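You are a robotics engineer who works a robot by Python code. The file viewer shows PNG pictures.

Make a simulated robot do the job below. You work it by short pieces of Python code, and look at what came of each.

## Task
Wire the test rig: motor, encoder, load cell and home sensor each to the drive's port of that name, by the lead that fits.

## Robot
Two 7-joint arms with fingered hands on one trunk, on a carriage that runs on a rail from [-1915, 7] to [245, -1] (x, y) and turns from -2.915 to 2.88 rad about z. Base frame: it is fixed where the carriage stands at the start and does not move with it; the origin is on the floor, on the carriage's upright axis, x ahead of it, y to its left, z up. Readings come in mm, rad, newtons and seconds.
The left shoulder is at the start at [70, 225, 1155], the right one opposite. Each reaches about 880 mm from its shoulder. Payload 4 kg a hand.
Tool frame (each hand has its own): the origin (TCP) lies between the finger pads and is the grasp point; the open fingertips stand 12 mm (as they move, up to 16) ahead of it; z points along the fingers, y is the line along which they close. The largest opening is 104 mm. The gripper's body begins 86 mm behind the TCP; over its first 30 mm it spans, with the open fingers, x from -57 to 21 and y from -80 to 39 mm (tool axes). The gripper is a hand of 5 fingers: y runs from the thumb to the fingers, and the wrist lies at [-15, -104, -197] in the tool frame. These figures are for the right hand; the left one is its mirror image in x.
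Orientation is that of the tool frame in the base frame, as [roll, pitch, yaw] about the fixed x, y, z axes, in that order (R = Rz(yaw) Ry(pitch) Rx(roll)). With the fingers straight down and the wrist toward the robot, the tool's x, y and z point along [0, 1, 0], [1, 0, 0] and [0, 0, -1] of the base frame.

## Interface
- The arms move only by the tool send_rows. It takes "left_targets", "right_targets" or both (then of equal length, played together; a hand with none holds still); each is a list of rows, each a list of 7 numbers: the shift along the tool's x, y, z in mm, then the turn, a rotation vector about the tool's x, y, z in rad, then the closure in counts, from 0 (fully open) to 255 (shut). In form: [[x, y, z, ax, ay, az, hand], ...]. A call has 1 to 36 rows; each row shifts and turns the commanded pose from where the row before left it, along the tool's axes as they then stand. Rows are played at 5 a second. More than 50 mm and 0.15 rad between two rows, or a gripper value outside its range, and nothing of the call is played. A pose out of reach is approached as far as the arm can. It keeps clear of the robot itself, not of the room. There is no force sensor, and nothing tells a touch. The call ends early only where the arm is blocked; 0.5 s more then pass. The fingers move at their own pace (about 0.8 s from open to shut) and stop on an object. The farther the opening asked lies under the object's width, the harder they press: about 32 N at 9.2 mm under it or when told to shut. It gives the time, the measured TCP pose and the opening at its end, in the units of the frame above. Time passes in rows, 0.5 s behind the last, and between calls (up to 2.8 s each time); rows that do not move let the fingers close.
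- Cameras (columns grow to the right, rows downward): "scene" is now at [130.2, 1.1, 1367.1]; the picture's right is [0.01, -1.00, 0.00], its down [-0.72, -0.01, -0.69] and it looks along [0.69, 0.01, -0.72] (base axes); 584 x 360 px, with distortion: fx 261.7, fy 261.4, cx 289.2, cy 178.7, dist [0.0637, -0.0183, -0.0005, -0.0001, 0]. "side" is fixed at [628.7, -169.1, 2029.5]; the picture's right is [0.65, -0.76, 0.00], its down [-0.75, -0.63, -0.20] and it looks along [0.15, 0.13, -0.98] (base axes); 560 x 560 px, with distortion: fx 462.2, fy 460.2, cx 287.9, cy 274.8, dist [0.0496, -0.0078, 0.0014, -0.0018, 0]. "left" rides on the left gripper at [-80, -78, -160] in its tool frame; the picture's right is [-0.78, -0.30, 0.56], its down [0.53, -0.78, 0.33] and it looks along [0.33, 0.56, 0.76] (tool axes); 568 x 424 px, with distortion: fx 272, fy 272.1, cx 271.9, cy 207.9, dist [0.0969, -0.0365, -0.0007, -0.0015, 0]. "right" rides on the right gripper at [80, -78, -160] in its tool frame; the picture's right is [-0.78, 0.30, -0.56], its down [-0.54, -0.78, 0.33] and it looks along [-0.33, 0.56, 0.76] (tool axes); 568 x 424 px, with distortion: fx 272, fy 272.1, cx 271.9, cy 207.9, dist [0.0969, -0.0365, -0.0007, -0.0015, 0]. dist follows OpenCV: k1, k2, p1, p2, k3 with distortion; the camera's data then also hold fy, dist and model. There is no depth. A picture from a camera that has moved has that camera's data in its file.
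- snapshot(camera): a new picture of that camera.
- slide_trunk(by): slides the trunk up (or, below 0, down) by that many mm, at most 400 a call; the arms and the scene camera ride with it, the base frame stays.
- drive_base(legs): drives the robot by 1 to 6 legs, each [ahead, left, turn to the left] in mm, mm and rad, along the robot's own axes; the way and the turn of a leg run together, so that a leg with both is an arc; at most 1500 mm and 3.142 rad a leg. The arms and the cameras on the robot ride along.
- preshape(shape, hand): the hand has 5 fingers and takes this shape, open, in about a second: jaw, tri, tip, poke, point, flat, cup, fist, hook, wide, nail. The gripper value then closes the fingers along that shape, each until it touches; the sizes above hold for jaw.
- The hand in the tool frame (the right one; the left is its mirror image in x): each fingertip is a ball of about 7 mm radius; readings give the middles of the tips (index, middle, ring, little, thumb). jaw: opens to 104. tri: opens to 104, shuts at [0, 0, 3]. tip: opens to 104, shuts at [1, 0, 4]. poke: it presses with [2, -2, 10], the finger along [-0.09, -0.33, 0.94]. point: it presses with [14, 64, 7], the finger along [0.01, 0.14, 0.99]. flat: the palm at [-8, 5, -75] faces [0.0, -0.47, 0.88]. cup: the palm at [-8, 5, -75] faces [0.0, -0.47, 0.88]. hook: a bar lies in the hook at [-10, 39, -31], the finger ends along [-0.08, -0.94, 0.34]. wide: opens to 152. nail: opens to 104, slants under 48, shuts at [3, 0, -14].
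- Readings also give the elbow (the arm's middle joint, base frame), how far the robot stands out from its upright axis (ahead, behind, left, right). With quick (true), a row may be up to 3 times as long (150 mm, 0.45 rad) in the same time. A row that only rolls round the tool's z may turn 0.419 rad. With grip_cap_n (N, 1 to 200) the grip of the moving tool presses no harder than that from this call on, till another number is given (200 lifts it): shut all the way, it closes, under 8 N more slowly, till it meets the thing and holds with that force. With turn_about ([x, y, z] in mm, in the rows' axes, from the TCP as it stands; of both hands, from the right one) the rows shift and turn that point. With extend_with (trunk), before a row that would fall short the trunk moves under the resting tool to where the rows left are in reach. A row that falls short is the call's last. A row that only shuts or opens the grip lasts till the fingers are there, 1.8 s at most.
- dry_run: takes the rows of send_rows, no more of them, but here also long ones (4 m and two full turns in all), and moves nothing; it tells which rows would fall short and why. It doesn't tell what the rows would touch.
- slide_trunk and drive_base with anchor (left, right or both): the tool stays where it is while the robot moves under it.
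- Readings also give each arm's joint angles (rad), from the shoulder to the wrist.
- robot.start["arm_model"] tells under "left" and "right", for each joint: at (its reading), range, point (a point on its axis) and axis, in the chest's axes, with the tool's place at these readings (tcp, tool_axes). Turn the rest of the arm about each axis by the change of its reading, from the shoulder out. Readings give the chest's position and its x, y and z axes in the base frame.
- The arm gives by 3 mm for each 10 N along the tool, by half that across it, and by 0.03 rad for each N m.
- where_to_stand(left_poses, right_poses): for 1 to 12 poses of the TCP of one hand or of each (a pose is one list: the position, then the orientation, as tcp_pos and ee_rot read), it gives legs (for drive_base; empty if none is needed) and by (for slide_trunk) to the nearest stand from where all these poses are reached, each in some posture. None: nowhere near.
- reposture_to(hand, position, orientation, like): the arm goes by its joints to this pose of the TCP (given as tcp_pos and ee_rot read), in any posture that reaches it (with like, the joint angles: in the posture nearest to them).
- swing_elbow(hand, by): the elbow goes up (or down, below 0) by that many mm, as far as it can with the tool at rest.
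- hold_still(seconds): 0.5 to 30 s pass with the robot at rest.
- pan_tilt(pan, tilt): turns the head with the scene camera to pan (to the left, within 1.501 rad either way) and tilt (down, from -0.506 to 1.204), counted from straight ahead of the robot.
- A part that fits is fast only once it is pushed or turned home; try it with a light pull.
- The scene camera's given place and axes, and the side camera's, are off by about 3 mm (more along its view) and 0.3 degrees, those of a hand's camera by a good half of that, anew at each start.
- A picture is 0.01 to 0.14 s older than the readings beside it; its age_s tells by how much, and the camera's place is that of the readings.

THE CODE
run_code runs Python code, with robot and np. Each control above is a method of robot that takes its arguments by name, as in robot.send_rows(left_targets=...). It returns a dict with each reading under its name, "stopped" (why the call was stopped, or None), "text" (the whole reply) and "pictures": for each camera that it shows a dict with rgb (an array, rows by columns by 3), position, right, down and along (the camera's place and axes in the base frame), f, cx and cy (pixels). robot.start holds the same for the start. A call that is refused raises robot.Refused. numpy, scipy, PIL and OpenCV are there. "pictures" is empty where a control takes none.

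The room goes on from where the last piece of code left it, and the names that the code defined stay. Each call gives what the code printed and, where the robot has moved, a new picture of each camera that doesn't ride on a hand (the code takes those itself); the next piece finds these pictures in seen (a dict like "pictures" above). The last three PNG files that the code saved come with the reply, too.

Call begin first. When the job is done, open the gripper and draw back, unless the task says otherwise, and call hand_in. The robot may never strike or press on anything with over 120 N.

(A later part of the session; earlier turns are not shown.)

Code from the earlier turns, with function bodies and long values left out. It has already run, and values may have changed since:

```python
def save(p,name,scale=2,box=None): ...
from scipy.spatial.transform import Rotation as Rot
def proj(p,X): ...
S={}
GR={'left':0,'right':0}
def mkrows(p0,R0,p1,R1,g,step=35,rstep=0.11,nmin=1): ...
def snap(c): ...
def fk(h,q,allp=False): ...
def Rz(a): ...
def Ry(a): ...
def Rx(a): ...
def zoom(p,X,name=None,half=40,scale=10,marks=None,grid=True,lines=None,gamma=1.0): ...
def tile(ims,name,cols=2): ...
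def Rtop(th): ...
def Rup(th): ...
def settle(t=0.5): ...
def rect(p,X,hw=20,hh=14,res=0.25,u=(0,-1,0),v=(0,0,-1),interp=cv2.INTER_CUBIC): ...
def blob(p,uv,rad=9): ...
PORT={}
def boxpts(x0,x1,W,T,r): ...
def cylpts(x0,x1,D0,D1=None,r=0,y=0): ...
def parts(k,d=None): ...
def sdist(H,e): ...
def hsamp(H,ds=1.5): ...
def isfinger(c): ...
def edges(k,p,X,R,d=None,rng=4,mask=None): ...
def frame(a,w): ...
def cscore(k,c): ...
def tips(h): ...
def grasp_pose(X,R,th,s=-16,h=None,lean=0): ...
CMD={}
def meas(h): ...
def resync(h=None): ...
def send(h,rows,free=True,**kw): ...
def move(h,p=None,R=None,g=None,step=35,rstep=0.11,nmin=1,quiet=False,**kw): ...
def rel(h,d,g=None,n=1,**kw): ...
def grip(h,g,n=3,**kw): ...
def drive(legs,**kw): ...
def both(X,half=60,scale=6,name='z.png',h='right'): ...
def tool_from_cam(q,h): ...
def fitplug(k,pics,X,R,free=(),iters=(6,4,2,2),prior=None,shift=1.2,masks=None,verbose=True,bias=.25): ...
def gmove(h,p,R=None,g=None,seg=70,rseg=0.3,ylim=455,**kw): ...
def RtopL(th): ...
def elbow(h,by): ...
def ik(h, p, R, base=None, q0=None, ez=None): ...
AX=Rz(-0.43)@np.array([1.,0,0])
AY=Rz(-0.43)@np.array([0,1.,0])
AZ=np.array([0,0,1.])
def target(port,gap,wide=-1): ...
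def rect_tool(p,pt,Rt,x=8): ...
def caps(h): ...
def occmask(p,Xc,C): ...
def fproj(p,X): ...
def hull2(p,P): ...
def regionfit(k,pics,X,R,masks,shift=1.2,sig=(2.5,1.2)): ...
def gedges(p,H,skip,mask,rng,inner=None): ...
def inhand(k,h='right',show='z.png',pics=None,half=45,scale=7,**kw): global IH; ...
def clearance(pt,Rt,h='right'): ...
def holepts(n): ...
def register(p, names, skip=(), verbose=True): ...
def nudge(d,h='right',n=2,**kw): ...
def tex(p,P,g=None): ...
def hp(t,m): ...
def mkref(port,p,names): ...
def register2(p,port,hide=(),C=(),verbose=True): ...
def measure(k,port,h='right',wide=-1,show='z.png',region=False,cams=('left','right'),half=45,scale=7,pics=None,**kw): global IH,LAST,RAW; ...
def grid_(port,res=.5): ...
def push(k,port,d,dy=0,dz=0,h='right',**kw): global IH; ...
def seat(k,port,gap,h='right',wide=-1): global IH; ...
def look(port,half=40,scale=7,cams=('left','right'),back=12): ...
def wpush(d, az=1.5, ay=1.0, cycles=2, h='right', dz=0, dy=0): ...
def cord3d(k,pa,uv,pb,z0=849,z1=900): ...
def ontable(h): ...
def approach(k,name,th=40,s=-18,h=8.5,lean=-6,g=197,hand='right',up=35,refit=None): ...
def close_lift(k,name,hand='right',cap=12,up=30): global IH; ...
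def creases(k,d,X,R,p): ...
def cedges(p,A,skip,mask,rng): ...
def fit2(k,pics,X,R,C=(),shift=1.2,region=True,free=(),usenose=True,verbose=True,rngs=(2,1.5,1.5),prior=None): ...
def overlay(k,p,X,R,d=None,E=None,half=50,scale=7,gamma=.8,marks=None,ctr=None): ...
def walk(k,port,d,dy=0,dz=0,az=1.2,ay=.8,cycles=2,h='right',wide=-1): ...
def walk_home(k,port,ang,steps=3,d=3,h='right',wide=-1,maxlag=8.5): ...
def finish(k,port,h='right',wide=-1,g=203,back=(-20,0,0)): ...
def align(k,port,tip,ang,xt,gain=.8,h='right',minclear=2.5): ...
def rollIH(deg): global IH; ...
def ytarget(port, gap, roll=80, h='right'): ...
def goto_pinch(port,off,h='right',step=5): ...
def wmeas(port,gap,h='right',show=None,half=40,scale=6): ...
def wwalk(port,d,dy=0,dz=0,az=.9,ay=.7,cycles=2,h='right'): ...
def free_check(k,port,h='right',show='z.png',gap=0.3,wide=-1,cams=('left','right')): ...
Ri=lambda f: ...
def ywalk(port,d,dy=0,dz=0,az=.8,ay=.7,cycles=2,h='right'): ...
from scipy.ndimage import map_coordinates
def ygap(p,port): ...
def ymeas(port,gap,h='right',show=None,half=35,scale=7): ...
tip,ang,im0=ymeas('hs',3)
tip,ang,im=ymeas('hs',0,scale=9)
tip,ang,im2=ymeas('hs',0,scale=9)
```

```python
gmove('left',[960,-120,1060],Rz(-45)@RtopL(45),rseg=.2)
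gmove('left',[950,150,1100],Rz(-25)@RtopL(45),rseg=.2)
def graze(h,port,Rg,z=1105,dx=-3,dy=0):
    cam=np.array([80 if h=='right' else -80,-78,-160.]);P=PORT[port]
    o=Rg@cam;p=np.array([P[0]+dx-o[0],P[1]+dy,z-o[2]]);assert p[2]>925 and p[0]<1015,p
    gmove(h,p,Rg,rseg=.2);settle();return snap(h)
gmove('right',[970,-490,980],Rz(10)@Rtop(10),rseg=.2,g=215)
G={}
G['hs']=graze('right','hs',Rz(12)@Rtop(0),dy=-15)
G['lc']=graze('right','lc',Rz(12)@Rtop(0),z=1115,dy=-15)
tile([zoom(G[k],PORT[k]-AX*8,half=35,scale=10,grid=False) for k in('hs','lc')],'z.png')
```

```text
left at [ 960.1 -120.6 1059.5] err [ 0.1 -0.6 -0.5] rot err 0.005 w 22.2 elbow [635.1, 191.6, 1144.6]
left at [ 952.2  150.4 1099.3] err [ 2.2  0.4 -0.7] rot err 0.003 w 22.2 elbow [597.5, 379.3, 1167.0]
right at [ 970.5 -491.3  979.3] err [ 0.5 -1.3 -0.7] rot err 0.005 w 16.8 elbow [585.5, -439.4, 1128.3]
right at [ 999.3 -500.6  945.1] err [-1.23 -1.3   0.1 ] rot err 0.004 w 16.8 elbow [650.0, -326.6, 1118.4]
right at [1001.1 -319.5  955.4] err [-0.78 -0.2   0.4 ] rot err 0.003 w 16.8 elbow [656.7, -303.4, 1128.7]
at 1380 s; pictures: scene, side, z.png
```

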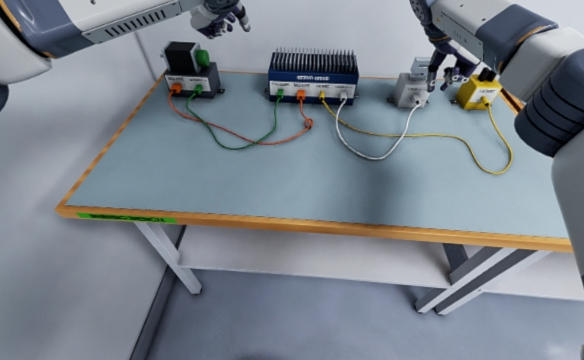

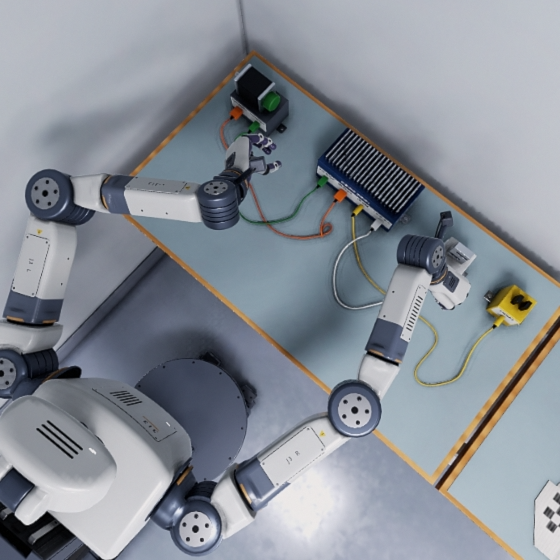

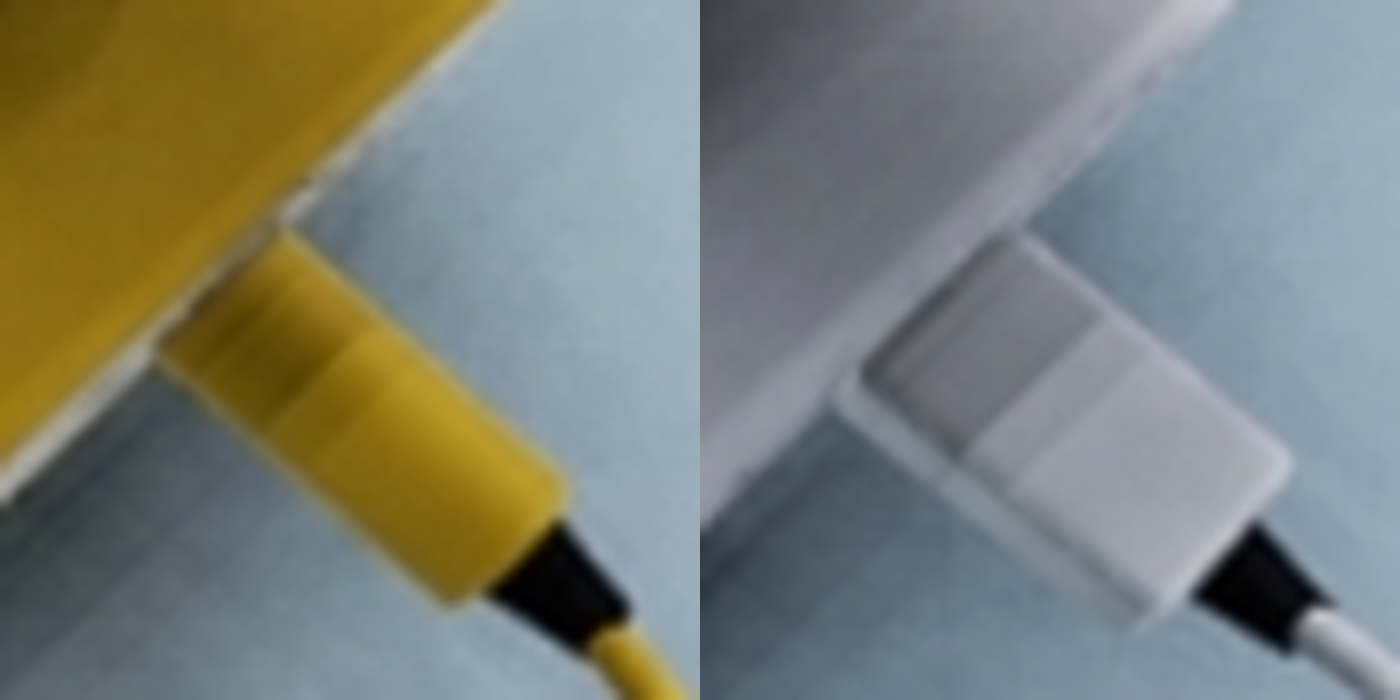

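```python
import inspect
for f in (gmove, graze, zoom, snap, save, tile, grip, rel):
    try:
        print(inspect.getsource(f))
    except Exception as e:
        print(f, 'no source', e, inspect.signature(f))
print(PORT, AX)
print({k:(v if not isinstance(v,dict) else '...') for k,v in S.items() if k not in ('pictures','text')})
```

```text
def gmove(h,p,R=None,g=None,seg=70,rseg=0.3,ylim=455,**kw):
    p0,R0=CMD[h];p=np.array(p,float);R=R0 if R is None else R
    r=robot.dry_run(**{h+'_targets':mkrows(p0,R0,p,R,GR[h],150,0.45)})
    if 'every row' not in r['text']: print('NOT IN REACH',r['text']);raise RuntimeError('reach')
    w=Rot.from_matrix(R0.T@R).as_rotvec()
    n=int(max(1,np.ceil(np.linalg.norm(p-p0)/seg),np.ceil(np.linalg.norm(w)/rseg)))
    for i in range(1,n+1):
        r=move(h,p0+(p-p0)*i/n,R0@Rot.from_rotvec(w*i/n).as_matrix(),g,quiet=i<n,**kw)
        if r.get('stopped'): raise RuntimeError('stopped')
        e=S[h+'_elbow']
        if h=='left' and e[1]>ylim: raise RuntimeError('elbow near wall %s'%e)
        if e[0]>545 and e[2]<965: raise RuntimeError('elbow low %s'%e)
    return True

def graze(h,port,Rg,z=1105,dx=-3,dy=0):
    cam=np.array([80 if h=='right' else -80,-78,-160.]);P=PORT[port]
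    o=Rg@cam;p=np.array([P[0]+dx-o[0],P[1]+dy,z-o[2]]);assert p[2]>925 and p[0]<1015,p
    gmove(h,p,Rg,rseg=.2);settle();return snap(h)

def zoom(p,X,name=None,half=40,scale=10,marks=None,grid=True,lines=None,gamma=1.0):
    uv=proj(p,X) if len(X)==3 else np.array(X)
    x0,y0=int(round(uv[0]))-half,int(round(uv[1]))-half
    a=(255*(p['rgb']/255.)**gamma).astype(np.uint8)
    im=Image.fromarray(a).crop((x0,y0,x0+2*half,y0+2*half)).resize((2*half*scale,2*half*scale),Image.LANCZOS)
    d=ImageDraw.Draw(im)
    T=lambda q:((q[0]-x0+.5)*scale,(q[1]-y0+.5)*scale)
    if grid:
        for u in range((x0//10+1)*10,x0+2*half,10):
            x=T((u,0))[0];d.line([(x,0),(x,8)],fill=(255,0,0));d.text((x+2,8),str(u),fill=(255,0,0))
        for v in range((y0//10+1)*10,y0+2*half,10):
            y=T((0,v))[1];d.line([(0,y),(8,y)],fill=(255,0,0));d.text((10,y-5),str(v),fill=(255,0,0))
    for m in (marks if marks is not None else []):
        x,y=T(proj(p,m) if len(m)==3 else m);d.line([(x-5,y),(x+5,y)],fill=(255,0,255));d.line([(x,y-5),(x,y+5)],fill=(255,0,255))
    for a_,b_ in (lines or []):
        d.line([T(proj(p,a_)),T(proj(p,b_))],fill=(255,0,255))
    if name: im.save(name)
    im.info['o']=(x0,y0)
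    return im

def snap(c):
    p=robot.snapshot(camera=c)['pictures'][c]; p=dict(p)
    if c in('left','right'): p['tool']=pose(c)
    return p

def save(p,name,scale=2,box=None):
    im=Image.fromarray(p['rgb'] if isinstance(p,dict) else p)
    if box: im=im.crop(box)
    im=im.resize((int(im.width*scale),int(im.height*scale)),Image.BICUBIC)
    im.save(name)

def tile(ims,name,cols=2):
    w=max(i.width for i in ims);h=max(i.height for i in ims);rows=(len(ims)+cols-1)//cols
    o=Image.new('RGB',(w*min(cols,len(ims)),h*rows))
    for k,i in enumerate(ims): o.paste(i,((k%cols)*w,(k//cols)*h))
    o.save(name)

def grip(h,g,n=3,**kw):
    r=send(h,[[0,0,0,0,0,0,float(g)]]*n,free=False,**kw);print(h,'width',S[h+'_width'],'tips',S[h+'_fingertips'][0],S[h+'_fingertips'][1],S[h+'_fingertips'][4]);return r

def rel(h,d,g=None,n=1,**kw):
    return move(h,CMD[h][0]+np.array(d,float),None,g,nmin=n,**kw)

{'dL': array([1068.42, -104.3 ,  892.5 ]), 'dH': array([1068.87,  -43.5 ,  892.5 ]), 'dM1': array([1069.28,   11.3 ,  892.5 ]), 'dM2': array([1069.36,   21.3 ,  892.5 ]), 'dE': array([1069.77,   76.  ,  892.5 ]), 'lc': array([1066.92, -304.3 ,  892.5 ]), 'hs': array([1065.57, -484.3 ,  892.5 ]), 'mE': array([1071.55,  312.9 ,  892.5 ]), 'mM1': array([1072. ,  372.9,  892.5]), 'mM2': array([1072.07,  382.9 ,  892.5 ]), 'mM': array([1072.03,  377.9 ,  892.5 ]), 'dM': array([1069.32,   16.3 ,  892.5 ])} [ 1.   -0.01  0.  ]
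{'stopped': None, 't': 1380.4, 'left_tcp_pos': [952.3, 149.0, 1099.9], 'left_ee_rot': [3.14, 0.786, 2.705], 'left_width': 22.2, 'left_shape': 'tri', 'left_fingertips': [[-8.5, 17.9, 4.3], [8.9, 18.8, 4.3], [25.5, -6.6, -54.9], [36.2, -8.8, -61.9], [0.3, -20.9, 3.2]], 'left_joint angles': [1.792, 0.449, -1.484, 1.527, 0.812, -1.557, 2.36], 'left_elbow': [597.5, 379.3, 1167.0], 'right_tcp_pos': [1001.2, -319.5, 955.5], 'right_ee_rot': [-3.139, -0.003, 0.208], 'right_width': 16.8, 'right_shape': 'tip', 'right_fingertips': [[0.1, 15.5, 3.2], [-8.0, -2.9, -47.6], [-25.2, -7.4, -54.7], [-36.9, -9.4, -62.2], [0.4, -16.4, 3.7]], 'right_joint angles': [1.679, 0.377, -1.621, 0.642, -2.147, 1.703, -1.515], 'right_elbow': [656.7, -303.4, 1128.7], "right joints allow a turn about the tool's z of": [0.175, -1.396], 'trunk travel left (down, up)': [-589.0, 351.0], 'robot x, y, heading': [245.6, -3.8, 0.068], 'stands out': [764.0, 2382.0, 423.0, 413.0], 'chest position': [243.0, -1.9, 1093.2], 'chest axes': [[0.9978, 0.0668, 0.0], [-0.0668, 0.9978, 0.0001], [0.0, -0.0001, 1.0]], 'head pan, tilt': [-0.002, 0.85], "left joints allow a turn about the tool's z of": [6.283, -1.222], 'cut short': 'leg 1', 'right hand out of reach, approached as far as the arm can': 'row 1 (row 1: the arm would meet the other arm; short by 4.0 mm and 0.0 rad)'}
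at 1380 s; pictures: none, as the robot has not moved
```

```python
rel('right',[-20,0,25])
Rg=Rz(12)@Rtop(0)
G['dL']=graze('right','dL',Rg,z=1105,dx=-3,dy=-15)
save(G['dL'],'a.png',2)
tile([zoom(G['dL'],PORT[k]-AX*8,half=35,scale=10) for k in ('dL','dH')],'b.png')
print(S['right_tcp_pos'],S['right_elbow'])
```

```text
right at [ 980.7 -318.7  980.6] err [-1.03  0.64  0.52] rot err 0.004 w 16.8 elbow [643.4, -334.0, 1141.2]
NOT IN REACH right hand would fall short: row 2 (row 2: the arm is stretched; short by 22.0 mm and 0.0 rad; no clear posture reaches the last pose from here; it does with the tool turned by [0.436, -0.279, 0.0] rad about the base axes; with extend_with the robot looks for a place from which the rows are in reach)
right fingertips at the last pose, as now bent (base frame): [[1008.0, -133.0, 940.0], [995.0, -117.0, 991.0], [978.0, -117.0, 999.0], [965.0, -118.0, 1006.0], [1000.0, -103.0, 941.0]]
Traceback (most recent call last):
  File "code203", line 4, in <module>
    G['dL']=graze('right','dL',Rg,z=1105,dx=-3,dy=-15)
            ~~~~~^^^^^^^^^^^^^^^^^^^^^^^^^^^^^^^^^^^^^
  File "code201", line 6, in graze
    gmove(h,p,Rg,rseg=.2);settle();return snap(h)
    ~~~~~^^^^^^^^^^^^^^^^
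  File "code24", line 5, in gmove
    if 'every row' not in r['text']: print('NOT IN REACH',r['text']);raise RuntimeError('reach')
                                                                     ^^^^^^^^^^^^^^^^^^^^^^^^^^^
RuntimeError: reach
at 1382 s; pictures: scene, side
```

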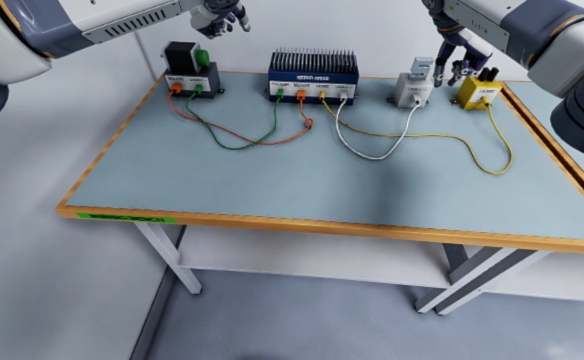

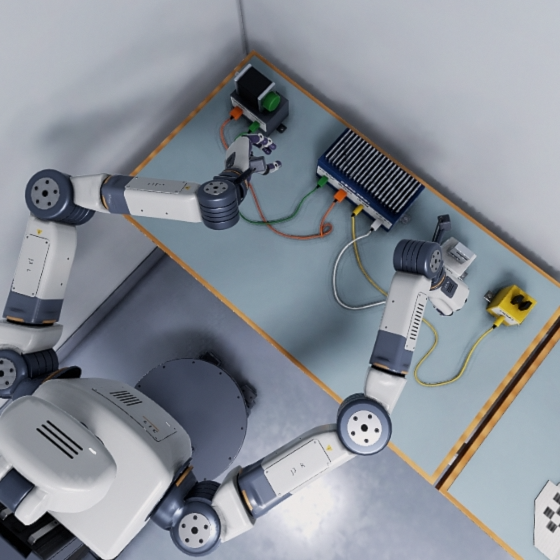

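```python
def gpose(h,port,Rg,z=1105,dx=-3,dy=0):
    cam=np.array([80 if h=='right' else -80,-78,-160.]);P=PORT[port]
    o=Rg@cam;return np.array([P[0]+dx-o[0],P[1]+dy,z-o[2]])
def ok(h,p,R):
    p0,R0=CMD[h]
    r=robot.dry_run(**{h+'_targets':mkrows(p0,R0,p,R,GR[h],150,0.45)})
    return 'every row' in r['text']
print(Rtop(0).round(2),RtopL(0).round(2))
for yaw in (12,25,35,45):
  for dy in (-15,-50,-80):
    Rg=Rz(yaw)@Rtop(0);p=gpose('right','dL',Rg,dy=dy)
    print(yaw,dy,p.round(0),(p+Rg@np.array([80,-78,-160.])).round(0),ok('right',p,Rg))
```

```text
[[ 1.  0.  0.]
 [ 0. -1.  0.]
 [ 0.  0. -1.]] [[-1.  0.  0.]
 [ 0.  1.  0.]
 [-0.  0. -1.]]
12 -15 [1003. -119.  945.] [1065.  -26. 1105.] False
12 -50 [1003. -154.  945.] [1065.  -61. 1105.] True
12 -80 [1003. -184.  945.] [1065.  -91. 1105.] True
25 -15 [1026. -119.  945.] [1065.  -15. 1105.] False
25 -50 [1026. -154.  945.] [1065.  -50. 1105.] True
25 -80 [1026. -184.  945.] [1065.  -80. 1105.] True
35 -15 [1045. -119.  945.] [1065.  -10. 1105.] False
35 -50 [1045. -154.  945.] [1065.  -45. 1105.] True
35 -80 [1045. -184.  945.] [1065.  -75. 1105.] True
45 -15 [1064. -119.  945.] [1065.   -8. 1105.] False
45 -50 [1064. -154.  945.] [1065.  -43. 1105.] False
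45 -80 [1064. -184.  945.] [1065.  -73. 1105.] True
at 1382 s; pictures: scene, side
```

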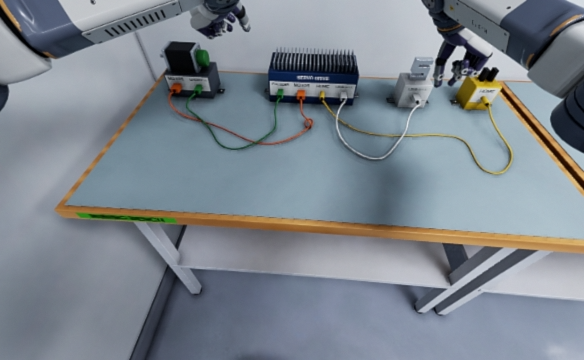

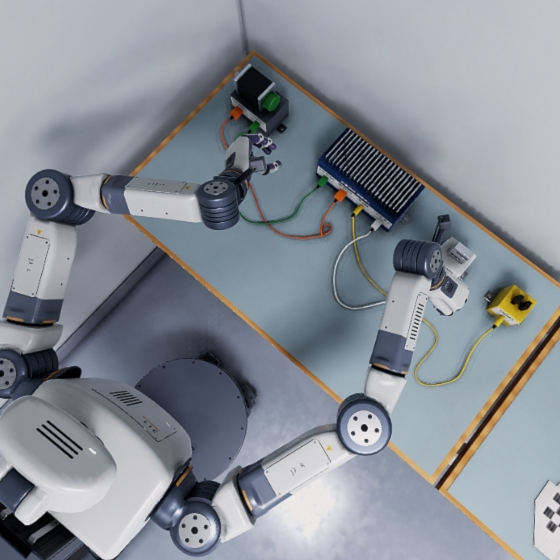

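```python
Rg=Rz(12)@Rtop(0)
G['dL']=graze('right','dL',Rg,z=1105,dx=-3,dy=-70)
save(G['dL'],'a.png',2)
tile([zoom(G['dL'],PORT[k]-AX*8,half=35,scale=10) for k in ('dL','dH','dM','dE')],'b.png')
print(S['right_tcp_pos'],S['right_elbow'])
```

```text
right at [1004.5 -173.9  943.5] err [ 1.12  0.4  -1.5 ] rot err 0.003 w 16.8 elbow [664.5, -182.4, 1121.6]
[1003.0, -173.6, 944.9] [664.5, -182.4, 1121.6]
at 1385 s; pictures: scene, side, a.png, b.png
```

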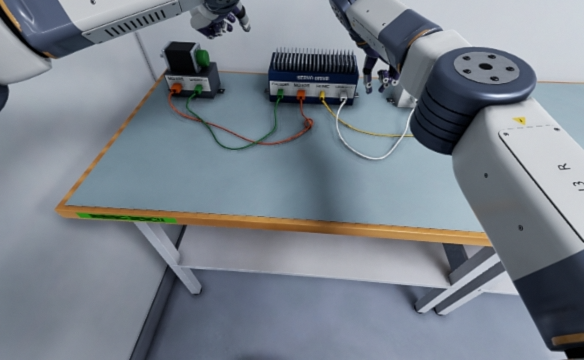

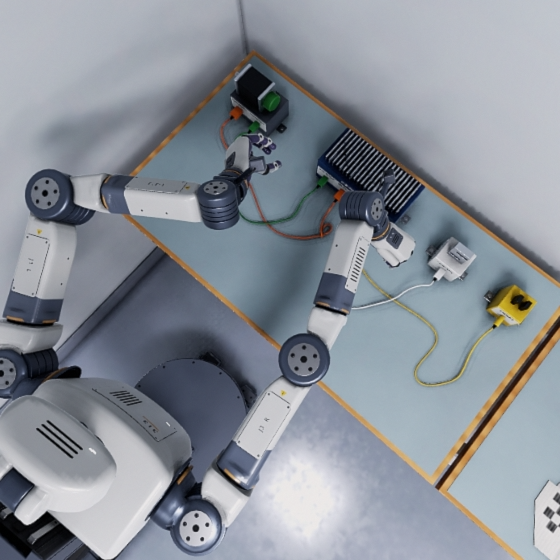

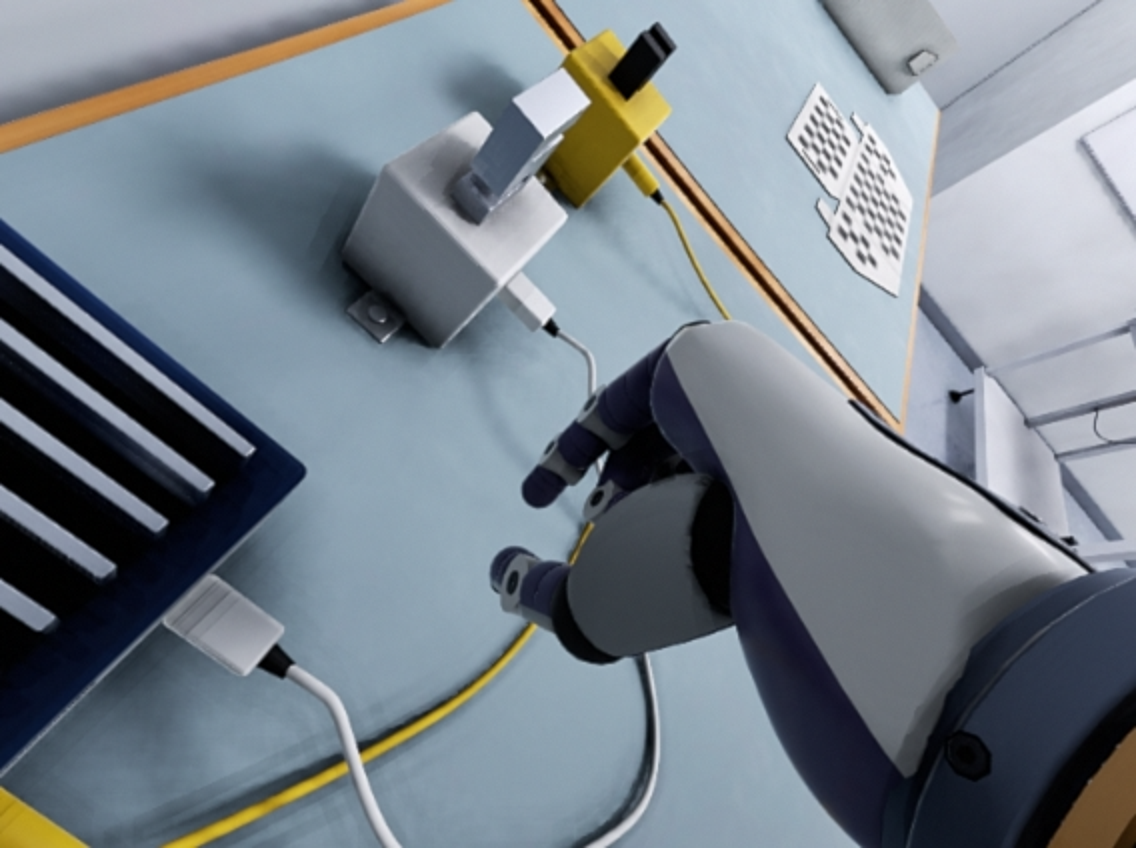

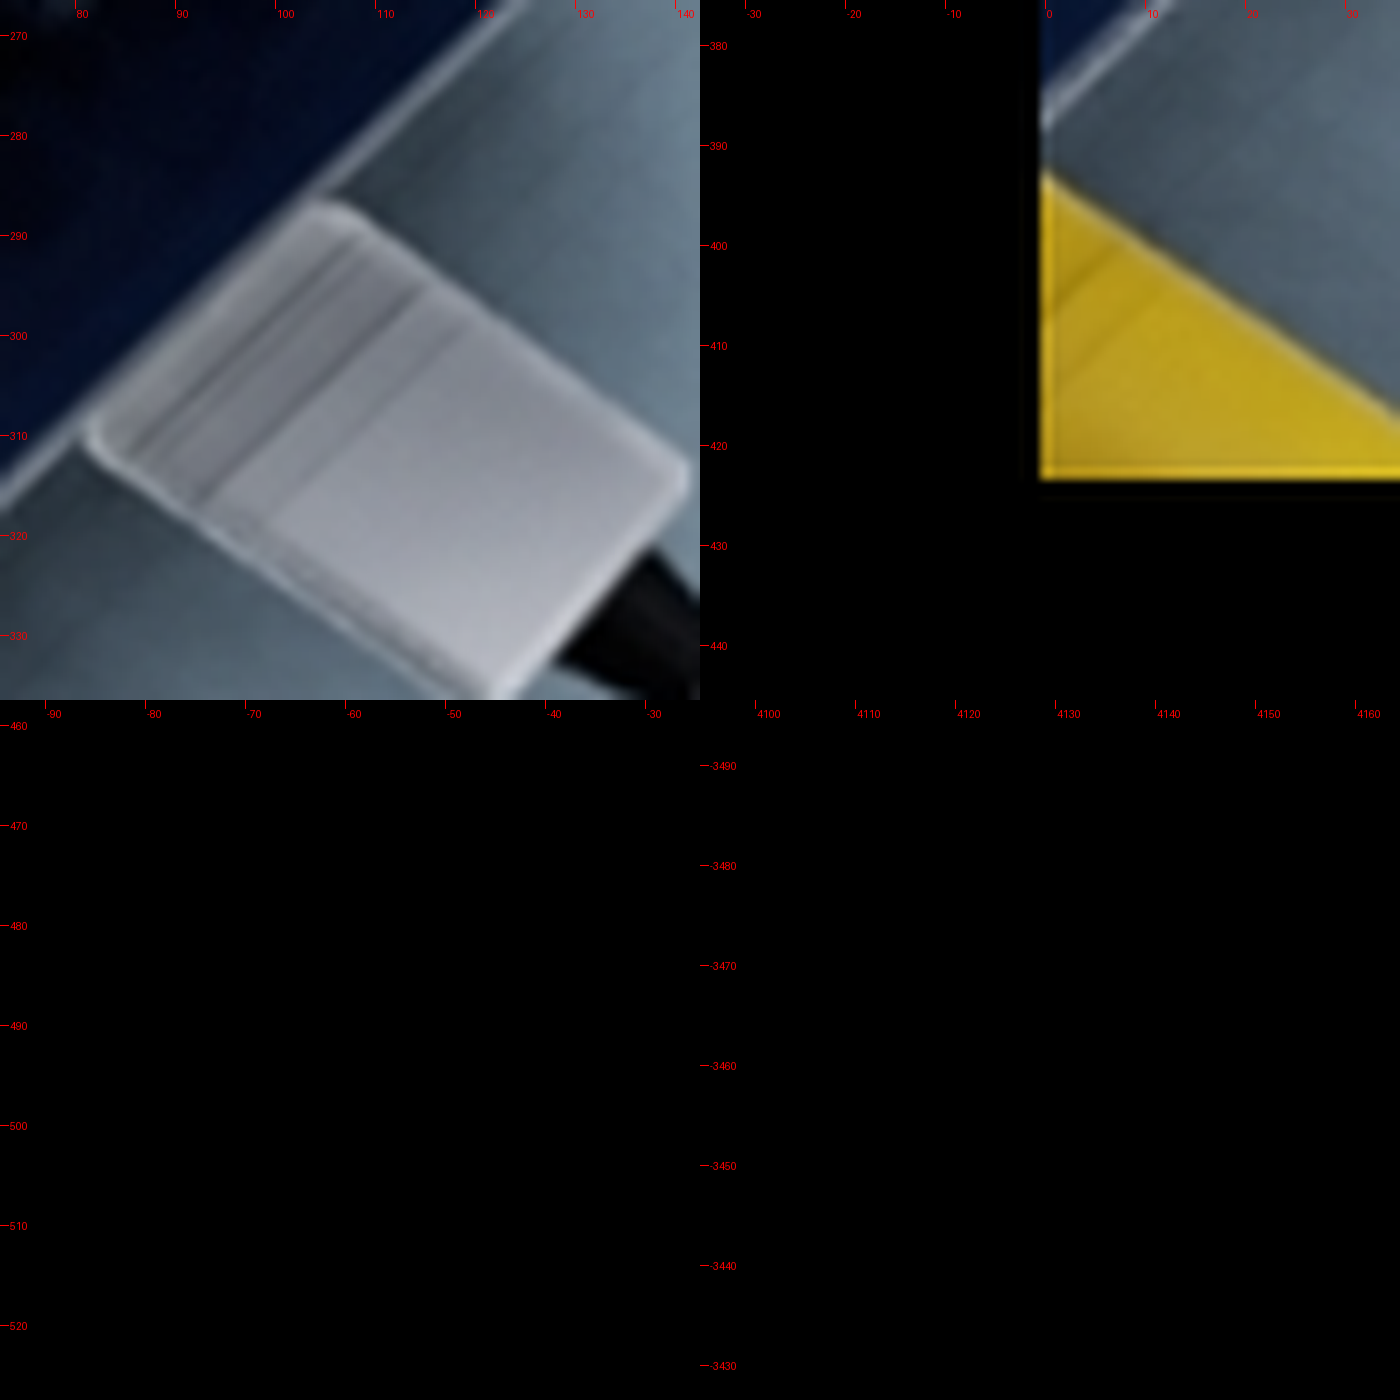

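```python
gmove('right',[960,-200,1010])
gmove('right',[860,-400,1060])
for yaw in (-12,-25):
  for y in (0,30,60,90,120):
    Rg=Rz(yaw)@RtopL(0);p=gpose('left','dM',Rg,dy=y-16)
    print(yaw,y,p.round(0),(p+Rg@np.array([-80,-78,-160.])).round(0),ok('left',p,Rg))
print(S['right_elbow'],S['left_elbow'])
```

```text
right at [ 960.4 -198.7 1010.4] err [0.4 1.3 0.4] rot err 0.002 w 16.8 elbow [657.4, -273.6, 1157.3]
right at [ 862.1 -398.6 1058. ] err [ 2.1  1.4 -2. ] rot err 0.003 w 16.8 elbow [543.1, -454.2, 1216.9]
-12 0 [1004.    0.  945.] [1066.  -93. 1105.] False
-12 30 [1004.   30.  945.] [1066.  -63. 1105.] False
-12 60 [1004.   60.  945.] [1066.  -33. 1105.] False
-12 90 [1004.   90.  945.] [1066.   -3. 1105.] False
-12 120 [1004.  120.  945.] [1066.   27. 1105.] False
-25 0 [1027.    0.  945.] [1066. -104. 1105.] False
-25 30 [1027.   30.  945.] [1066.  -74. 1105.] False
-25 60 [1027.   60.  945.] [1066.  -44. 1105.] False
-25 90 [1027.   90.  945.] [1066.  -14. 1105.] False
-25 120 [1027.  120.  945.] [1066.   16. 1105.] False
[543.1, -454.2, 1216.9] [595.9, 378.2, 1163.6]
at 1390 s; pictures: scene, side
```

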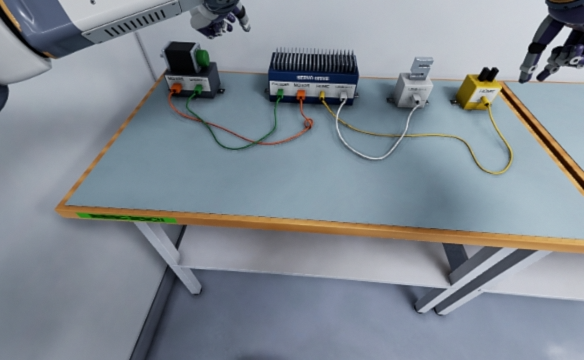

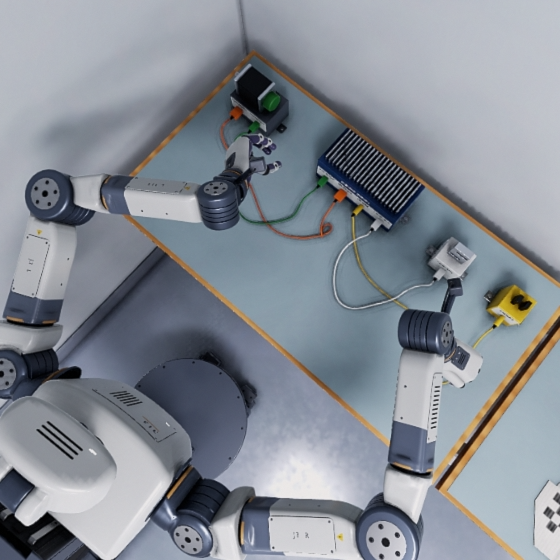

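```python
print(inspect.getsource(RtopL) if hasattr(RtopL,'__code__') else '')
h='left';p0,R0=CMD[h]
Rg=Rz(-12)@RtopL(0);p=gpose('left','dM',Rg,dy=100)
print(robot.dry_run(left_targets=mkrows(p0,R0,p,Rg,GR[h],150,0.45))['text'])
cam=np.array([-80,-78,-160.])
for tilt in (0,15,30,45):
  for yaw in (-12,-25,-40):
    Rg=Rz(yaw)@RtopL(tilt);o=Rg@cam
    c=np.array([1066,-20,1120]);p=c-o
    print(tilt,yaw,o.round(0),p.round(0),(Rg@np.array([.33,.56,.76])).round(2),ok('left',p,Rg))
```

```text
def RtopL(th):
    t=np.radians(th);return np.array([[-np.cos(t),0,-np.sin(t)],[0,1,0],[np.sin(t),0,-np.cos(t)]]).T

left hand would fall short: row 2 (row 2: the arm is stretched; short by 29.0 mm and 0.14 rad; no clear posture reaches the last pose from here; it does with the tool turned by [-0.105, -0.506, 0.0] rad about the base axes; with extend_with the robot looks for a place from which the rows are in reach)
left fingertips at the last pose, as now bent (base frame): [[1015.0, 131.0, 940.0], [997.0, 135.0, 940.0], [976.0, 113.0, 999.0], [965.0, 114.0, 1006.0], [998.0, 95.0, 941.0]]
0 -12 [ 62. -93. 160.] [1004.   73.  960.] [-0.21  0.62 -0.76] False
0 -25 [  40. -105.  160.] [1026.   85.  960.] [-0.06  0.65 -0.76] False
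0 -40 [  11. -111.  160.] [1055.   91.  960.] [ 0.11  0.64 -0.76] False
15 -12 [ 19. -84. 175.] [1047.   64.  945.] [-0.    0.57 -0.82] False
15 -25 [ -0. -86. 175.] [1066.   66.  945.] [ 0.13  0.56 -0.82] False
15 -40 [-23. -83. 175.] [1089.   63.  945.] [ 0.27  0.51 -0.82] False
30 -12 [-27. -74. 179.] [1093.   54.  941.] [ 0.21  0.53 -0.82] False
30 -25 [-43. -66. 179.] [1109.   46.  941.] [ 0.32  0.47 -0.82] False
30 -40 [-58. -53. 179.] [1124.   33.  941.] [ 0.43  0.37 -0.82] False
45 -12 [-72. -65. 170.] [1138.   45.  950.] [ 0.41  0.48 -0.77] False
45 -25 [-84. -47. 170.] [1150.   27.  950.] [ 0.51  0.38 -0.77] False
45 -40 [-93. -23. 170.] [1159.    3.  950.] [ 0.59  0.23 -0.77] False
at 1390 s; pictures: scene, side
```

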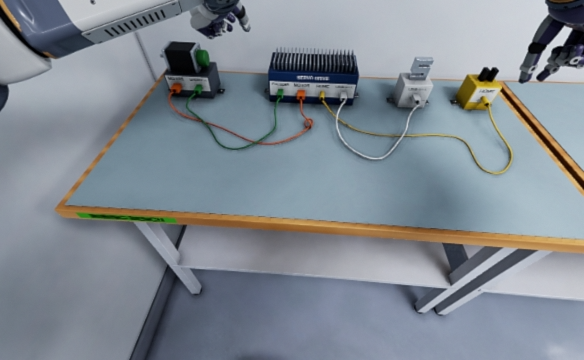

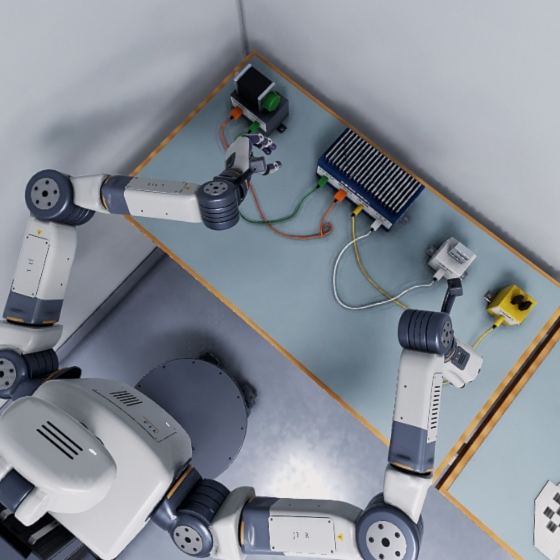

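```python
drive([[0,0,-0.25]])
print(S['robot x, y, heading'],S['left_tcp_pos'],S['left_elbow'],S['right_tcp_pos'],S['right_elbow'])
print(CMD['left'][0],CMD['right'][0])
for yaw in (-12,-20):
  for y in (0,30,60,120,200,260,300):
    Rg=Rz(yaw)@RtopL(0);p=gpose('left','dM',Rg,dy=y-16)
    print(yaw,y,p.round(0),(p+Rg@np.array([-80,-78,-160.])).round(0),ok('left',p,Rg))
```

```text
[246.3, 0.9, -0.181] [745.0, 2363.0, 423.0, 550.0]
[246.3, 0.9, -0.181] [967.4, -31.1, 1099.3] [678.2, 278.7, 1165.7] [742.9, -540.3, 1059.0] [423.8, -513.7, 1215.4]
[ 967.4  -31.1 1099.3] [ 742.9 -540.3 1059. ]
-12 0 [1004.    0.  945.] [1066.  -93. 1105.] False
-12 30 [1004.   30.  945.] [1066.  -63. 1105.] False
-12 60 [1004.   60.  945.] [1066.  -33. 1105.] True
-12 120 [1004.  120.  945.] [1066.   27. 1105.] True
-12 200 [1004.  200.  945.] [1066.  107. 1105.] True
-12 260 [1004.  260.  945.] [1066.  167. 1105.] True
-12 300 [1004.  300.  945.] [1066.  207. 1105.] True
-20 0 [1018.    0.  945.] [1066. -100. 1105.] False
-20 30 [1018.   30.  945.] [1066.  -70. 1105.] False
-20 60 [1018.   60.  945.] [1066.  -40. 1105.] True
-20 120 [1018.  120.  945.] [1066.   20. 1105.] True
-20 200 [1018.  200.  945.] [1066.  100. 1105.] True
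-20 260 [1018.  260.  945.] [1066.  160. 1105.] True
-20 300 [1018.  300.  945.] [1066.  200. 1105.] True
at 1392 s; pictures: scene, side
```

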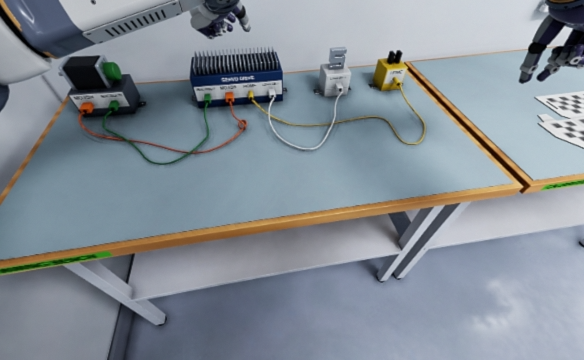

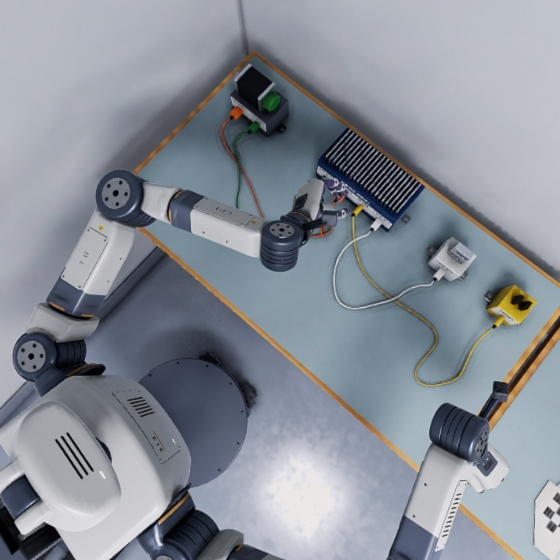

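```python
Rg=Rz(-12)@RtopL(0)
gmove('left',[955,60,1010],Rg,rseg=.2)
G['dM']=graze('left','dM',Rg,z=1108,dx=-3,dy=44)
save(G['dM'],'a.png',2)
tile([zoom(G['dM'],PORT[k]-AX*10,half=35,scale=10) for k in ('dH','dM','dE')],'b.png')
print(S['left_tcp_pos'],S['left_elbow'])
```

```text
left at [ 954.    60.8 1010.6] err [-1.   0.8  0.6] rot err 0.004 w 22.2 elbow [682.6, 178.0, 1170.5]
NOT IN REACH left hand would fall short: row 1 (row 1: the arm is stretched; short by 3.0 mm and 0.0 rad; the last pose is in reach with the trunk moved by 50.0 mm; with extend_with the robot looks for a place from which the rows are in reach)
left fingertips at the last pose, as now bent (base frame): [[1017.0, 75.0, 944.0], [999.0, 80.0, 944.0], [978.0, 58.0, 1003.0], [967.0, 58.0, 1010.0], [1000.0, 40.0, 945.0]]
Traceback (most recent call last):
  File "code209", line 4, in <module>
    G['dM']=graze('left','dM',Rg,z=1108,dx=-3,dy=44)
            ~~~~~^^^^^^^^^^^^^^^^^^^^^^^^^^^^^^^^^^^
  File "code201", line 6, in graze
    gmove(h,p,Rg,rseg=.2);settle();return snap(h)
    ~~~~~^^^^^^^^^^^^^^^^
  File "code24", line 5, in gmove
    if 'every row' not in r['text']: print('NOT IN REACH',r['text']);raise RuntimeError('reach')
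                                                                     ^^^^^^^^^^^^^^^^^^^^^^^^^^^
RuntimeError: reach
at 1397 s; pictures: scene, side
```

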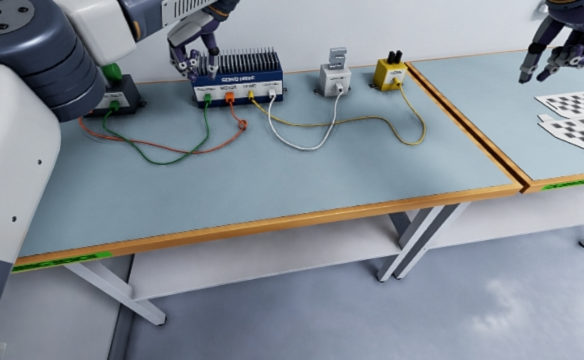

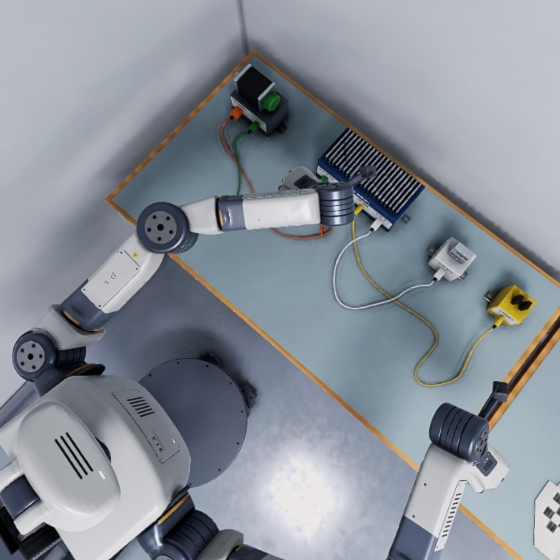

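```python
Rg=Rz(-14)@RtopL(0)
G['dM']=graze('left','dM',Rg,z=1108,dx=-5,dy=58)
save(G['dM'],'a.png',2)
tile([zoom(G['dM'],PORT[k]-AX*10,half=35,scale=10) for k in ('dH','dM','dE')],'b.png')
print(S['left_tcp_pos'],S['left_elbow'])
```

```text
left at [1006.5   74.8  948.7] err [0.93 0.5  0.7 ] rot err 0.004 w 22.2 elbow [681.8, 126.1, 1128.3]
[1006.4, 74.6, 948.9] [681.6, 122.5, 1127.8]
at 1399 s; pictures: scene, side, a.png, b.png
```

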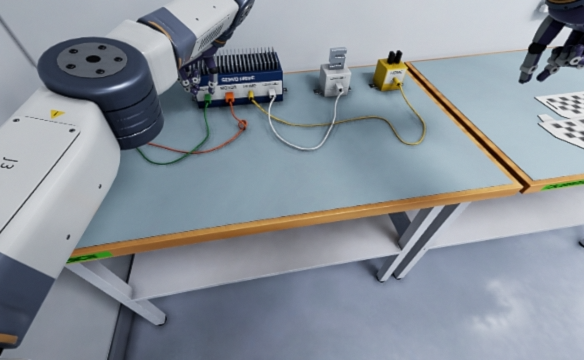

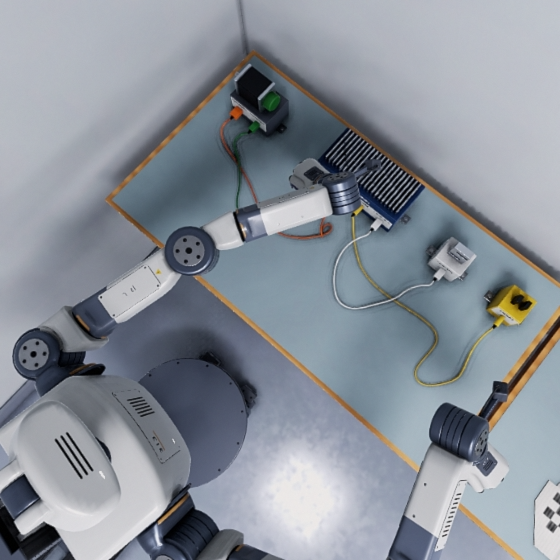

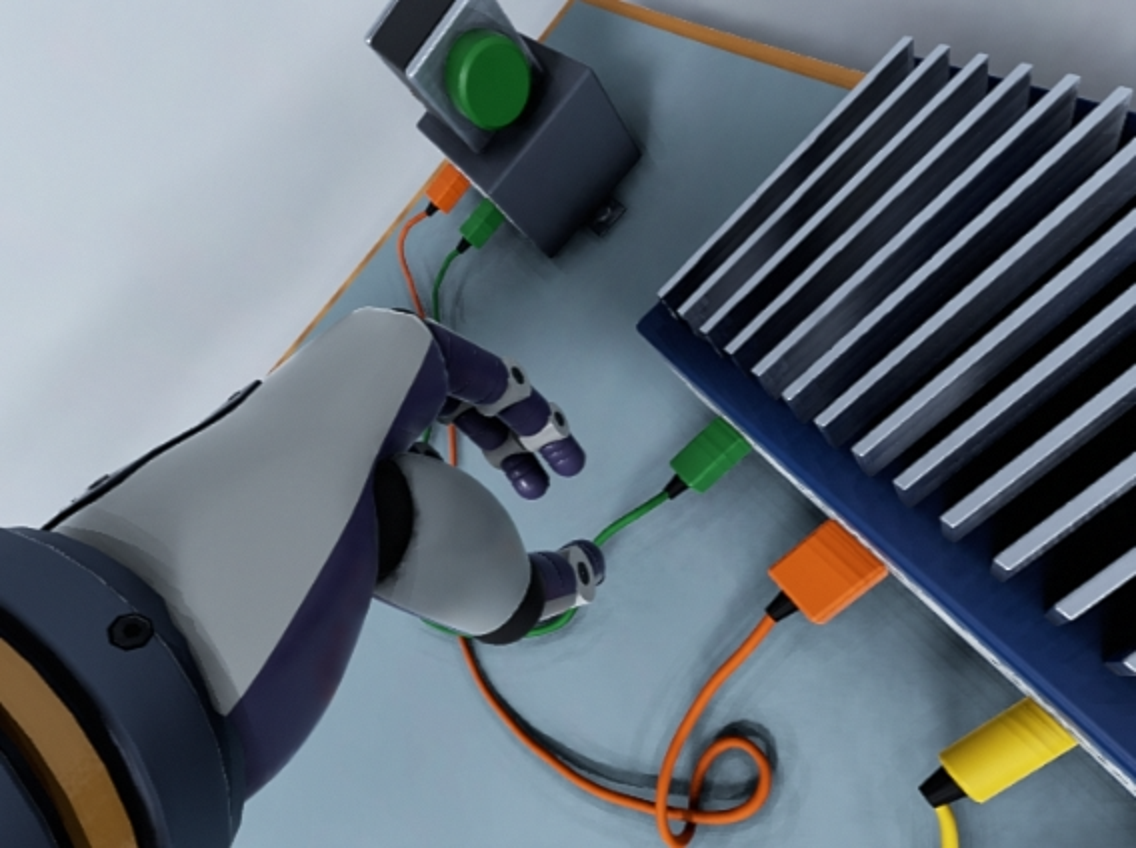

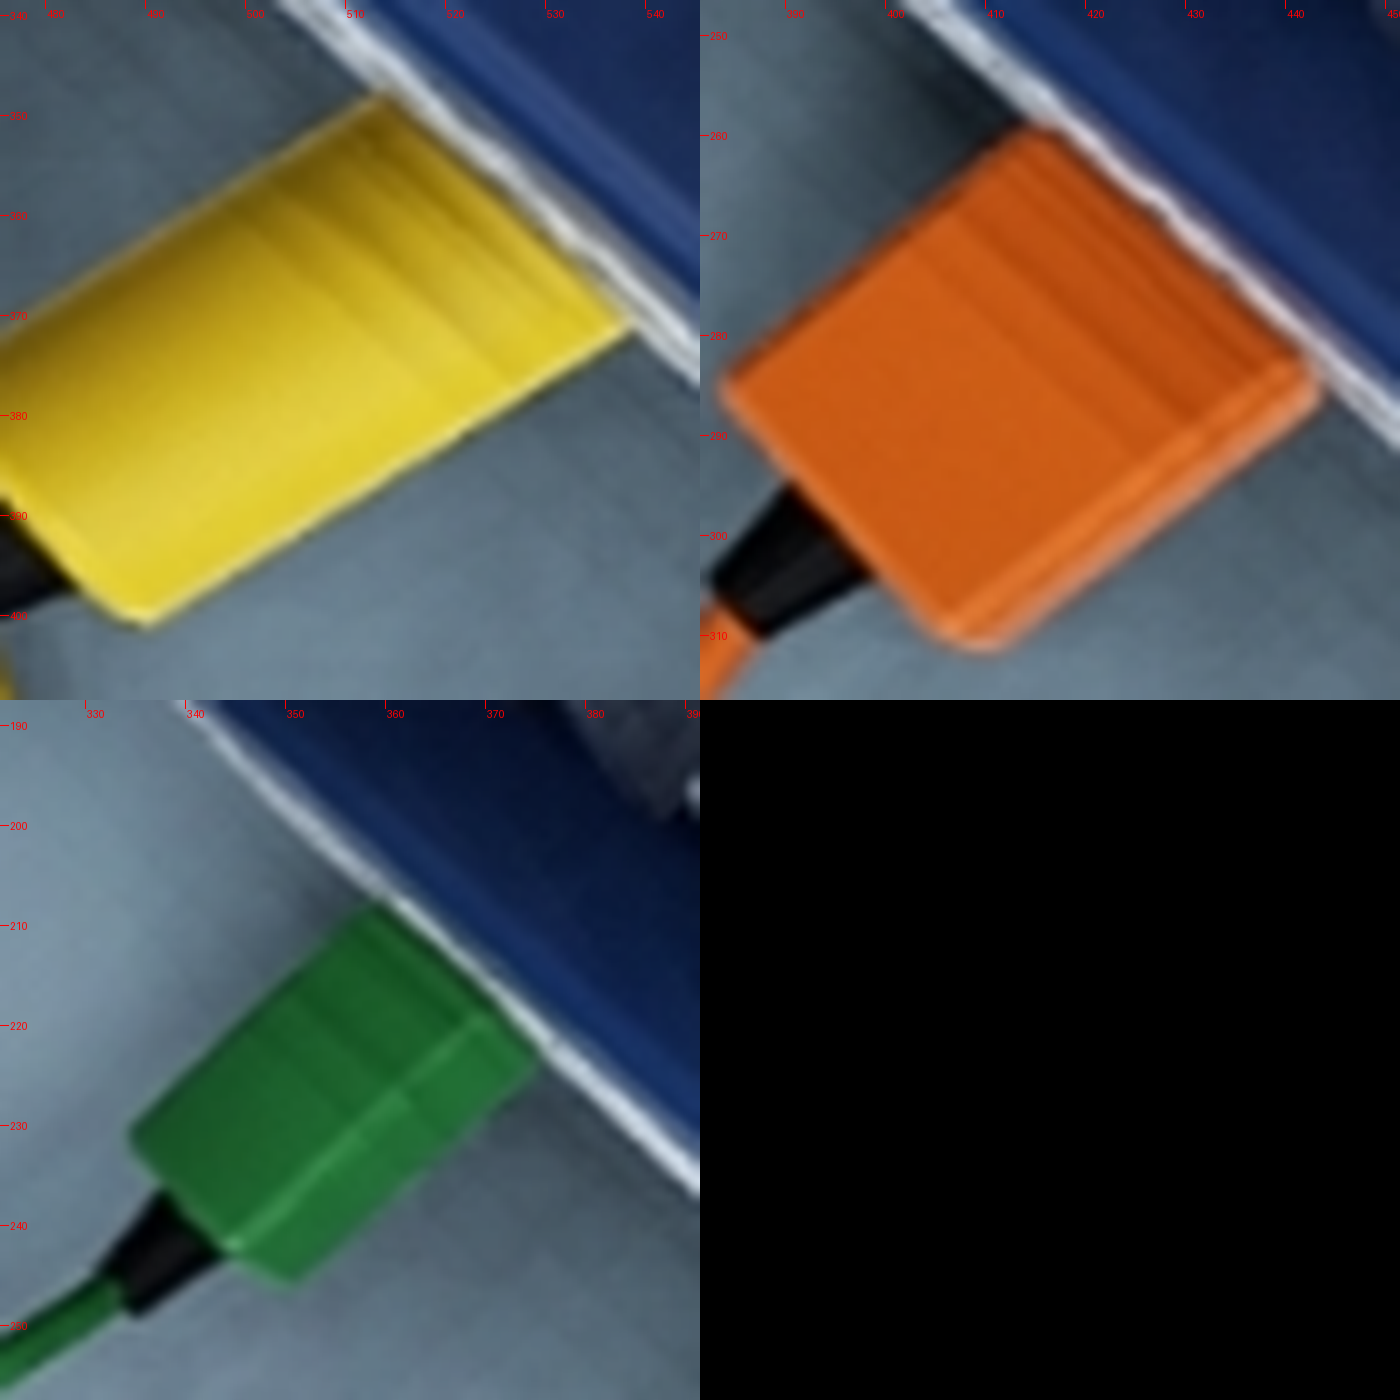

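```python
gmove('left',[985,110,975])
gmove('left',[985,280,975])
G['mE']=graze('left','mE',Rg,z=1108,dx=-5,dy=-15)
save(G['mE'],'a.png',2)
tile([zoom(G['mE'],PORT[k]-AX*10,half=30,scale=11) for k in ('mE','mM')],'b.png')
print(S['left_tcp_pos'],S['left_elbow'])
```

```text
left at [985.  110.6 976.8] err [0.  0.6 1.8] rot err 0.004 w 22.2 elbow [688.9, 205.1, 1152.3]
left at [985.5 279.4 974. ] err [ 0.5 -0.6 -1. ] rot err 0.003 w 22.2 elbow [664.6, 333.4, 1154.5]
left at [1007.9  299.1  946.6] err [ 0.11  1.2  -1.4 ] rot err 0.004 w 22.2 elbow [668.5, 322.5, 1141.3]
[1007.9, 299.2, 946.5] [668.5, 322.5, 1141.3]
at 1404 s; pictures: scene, side, a.png, b.png
```

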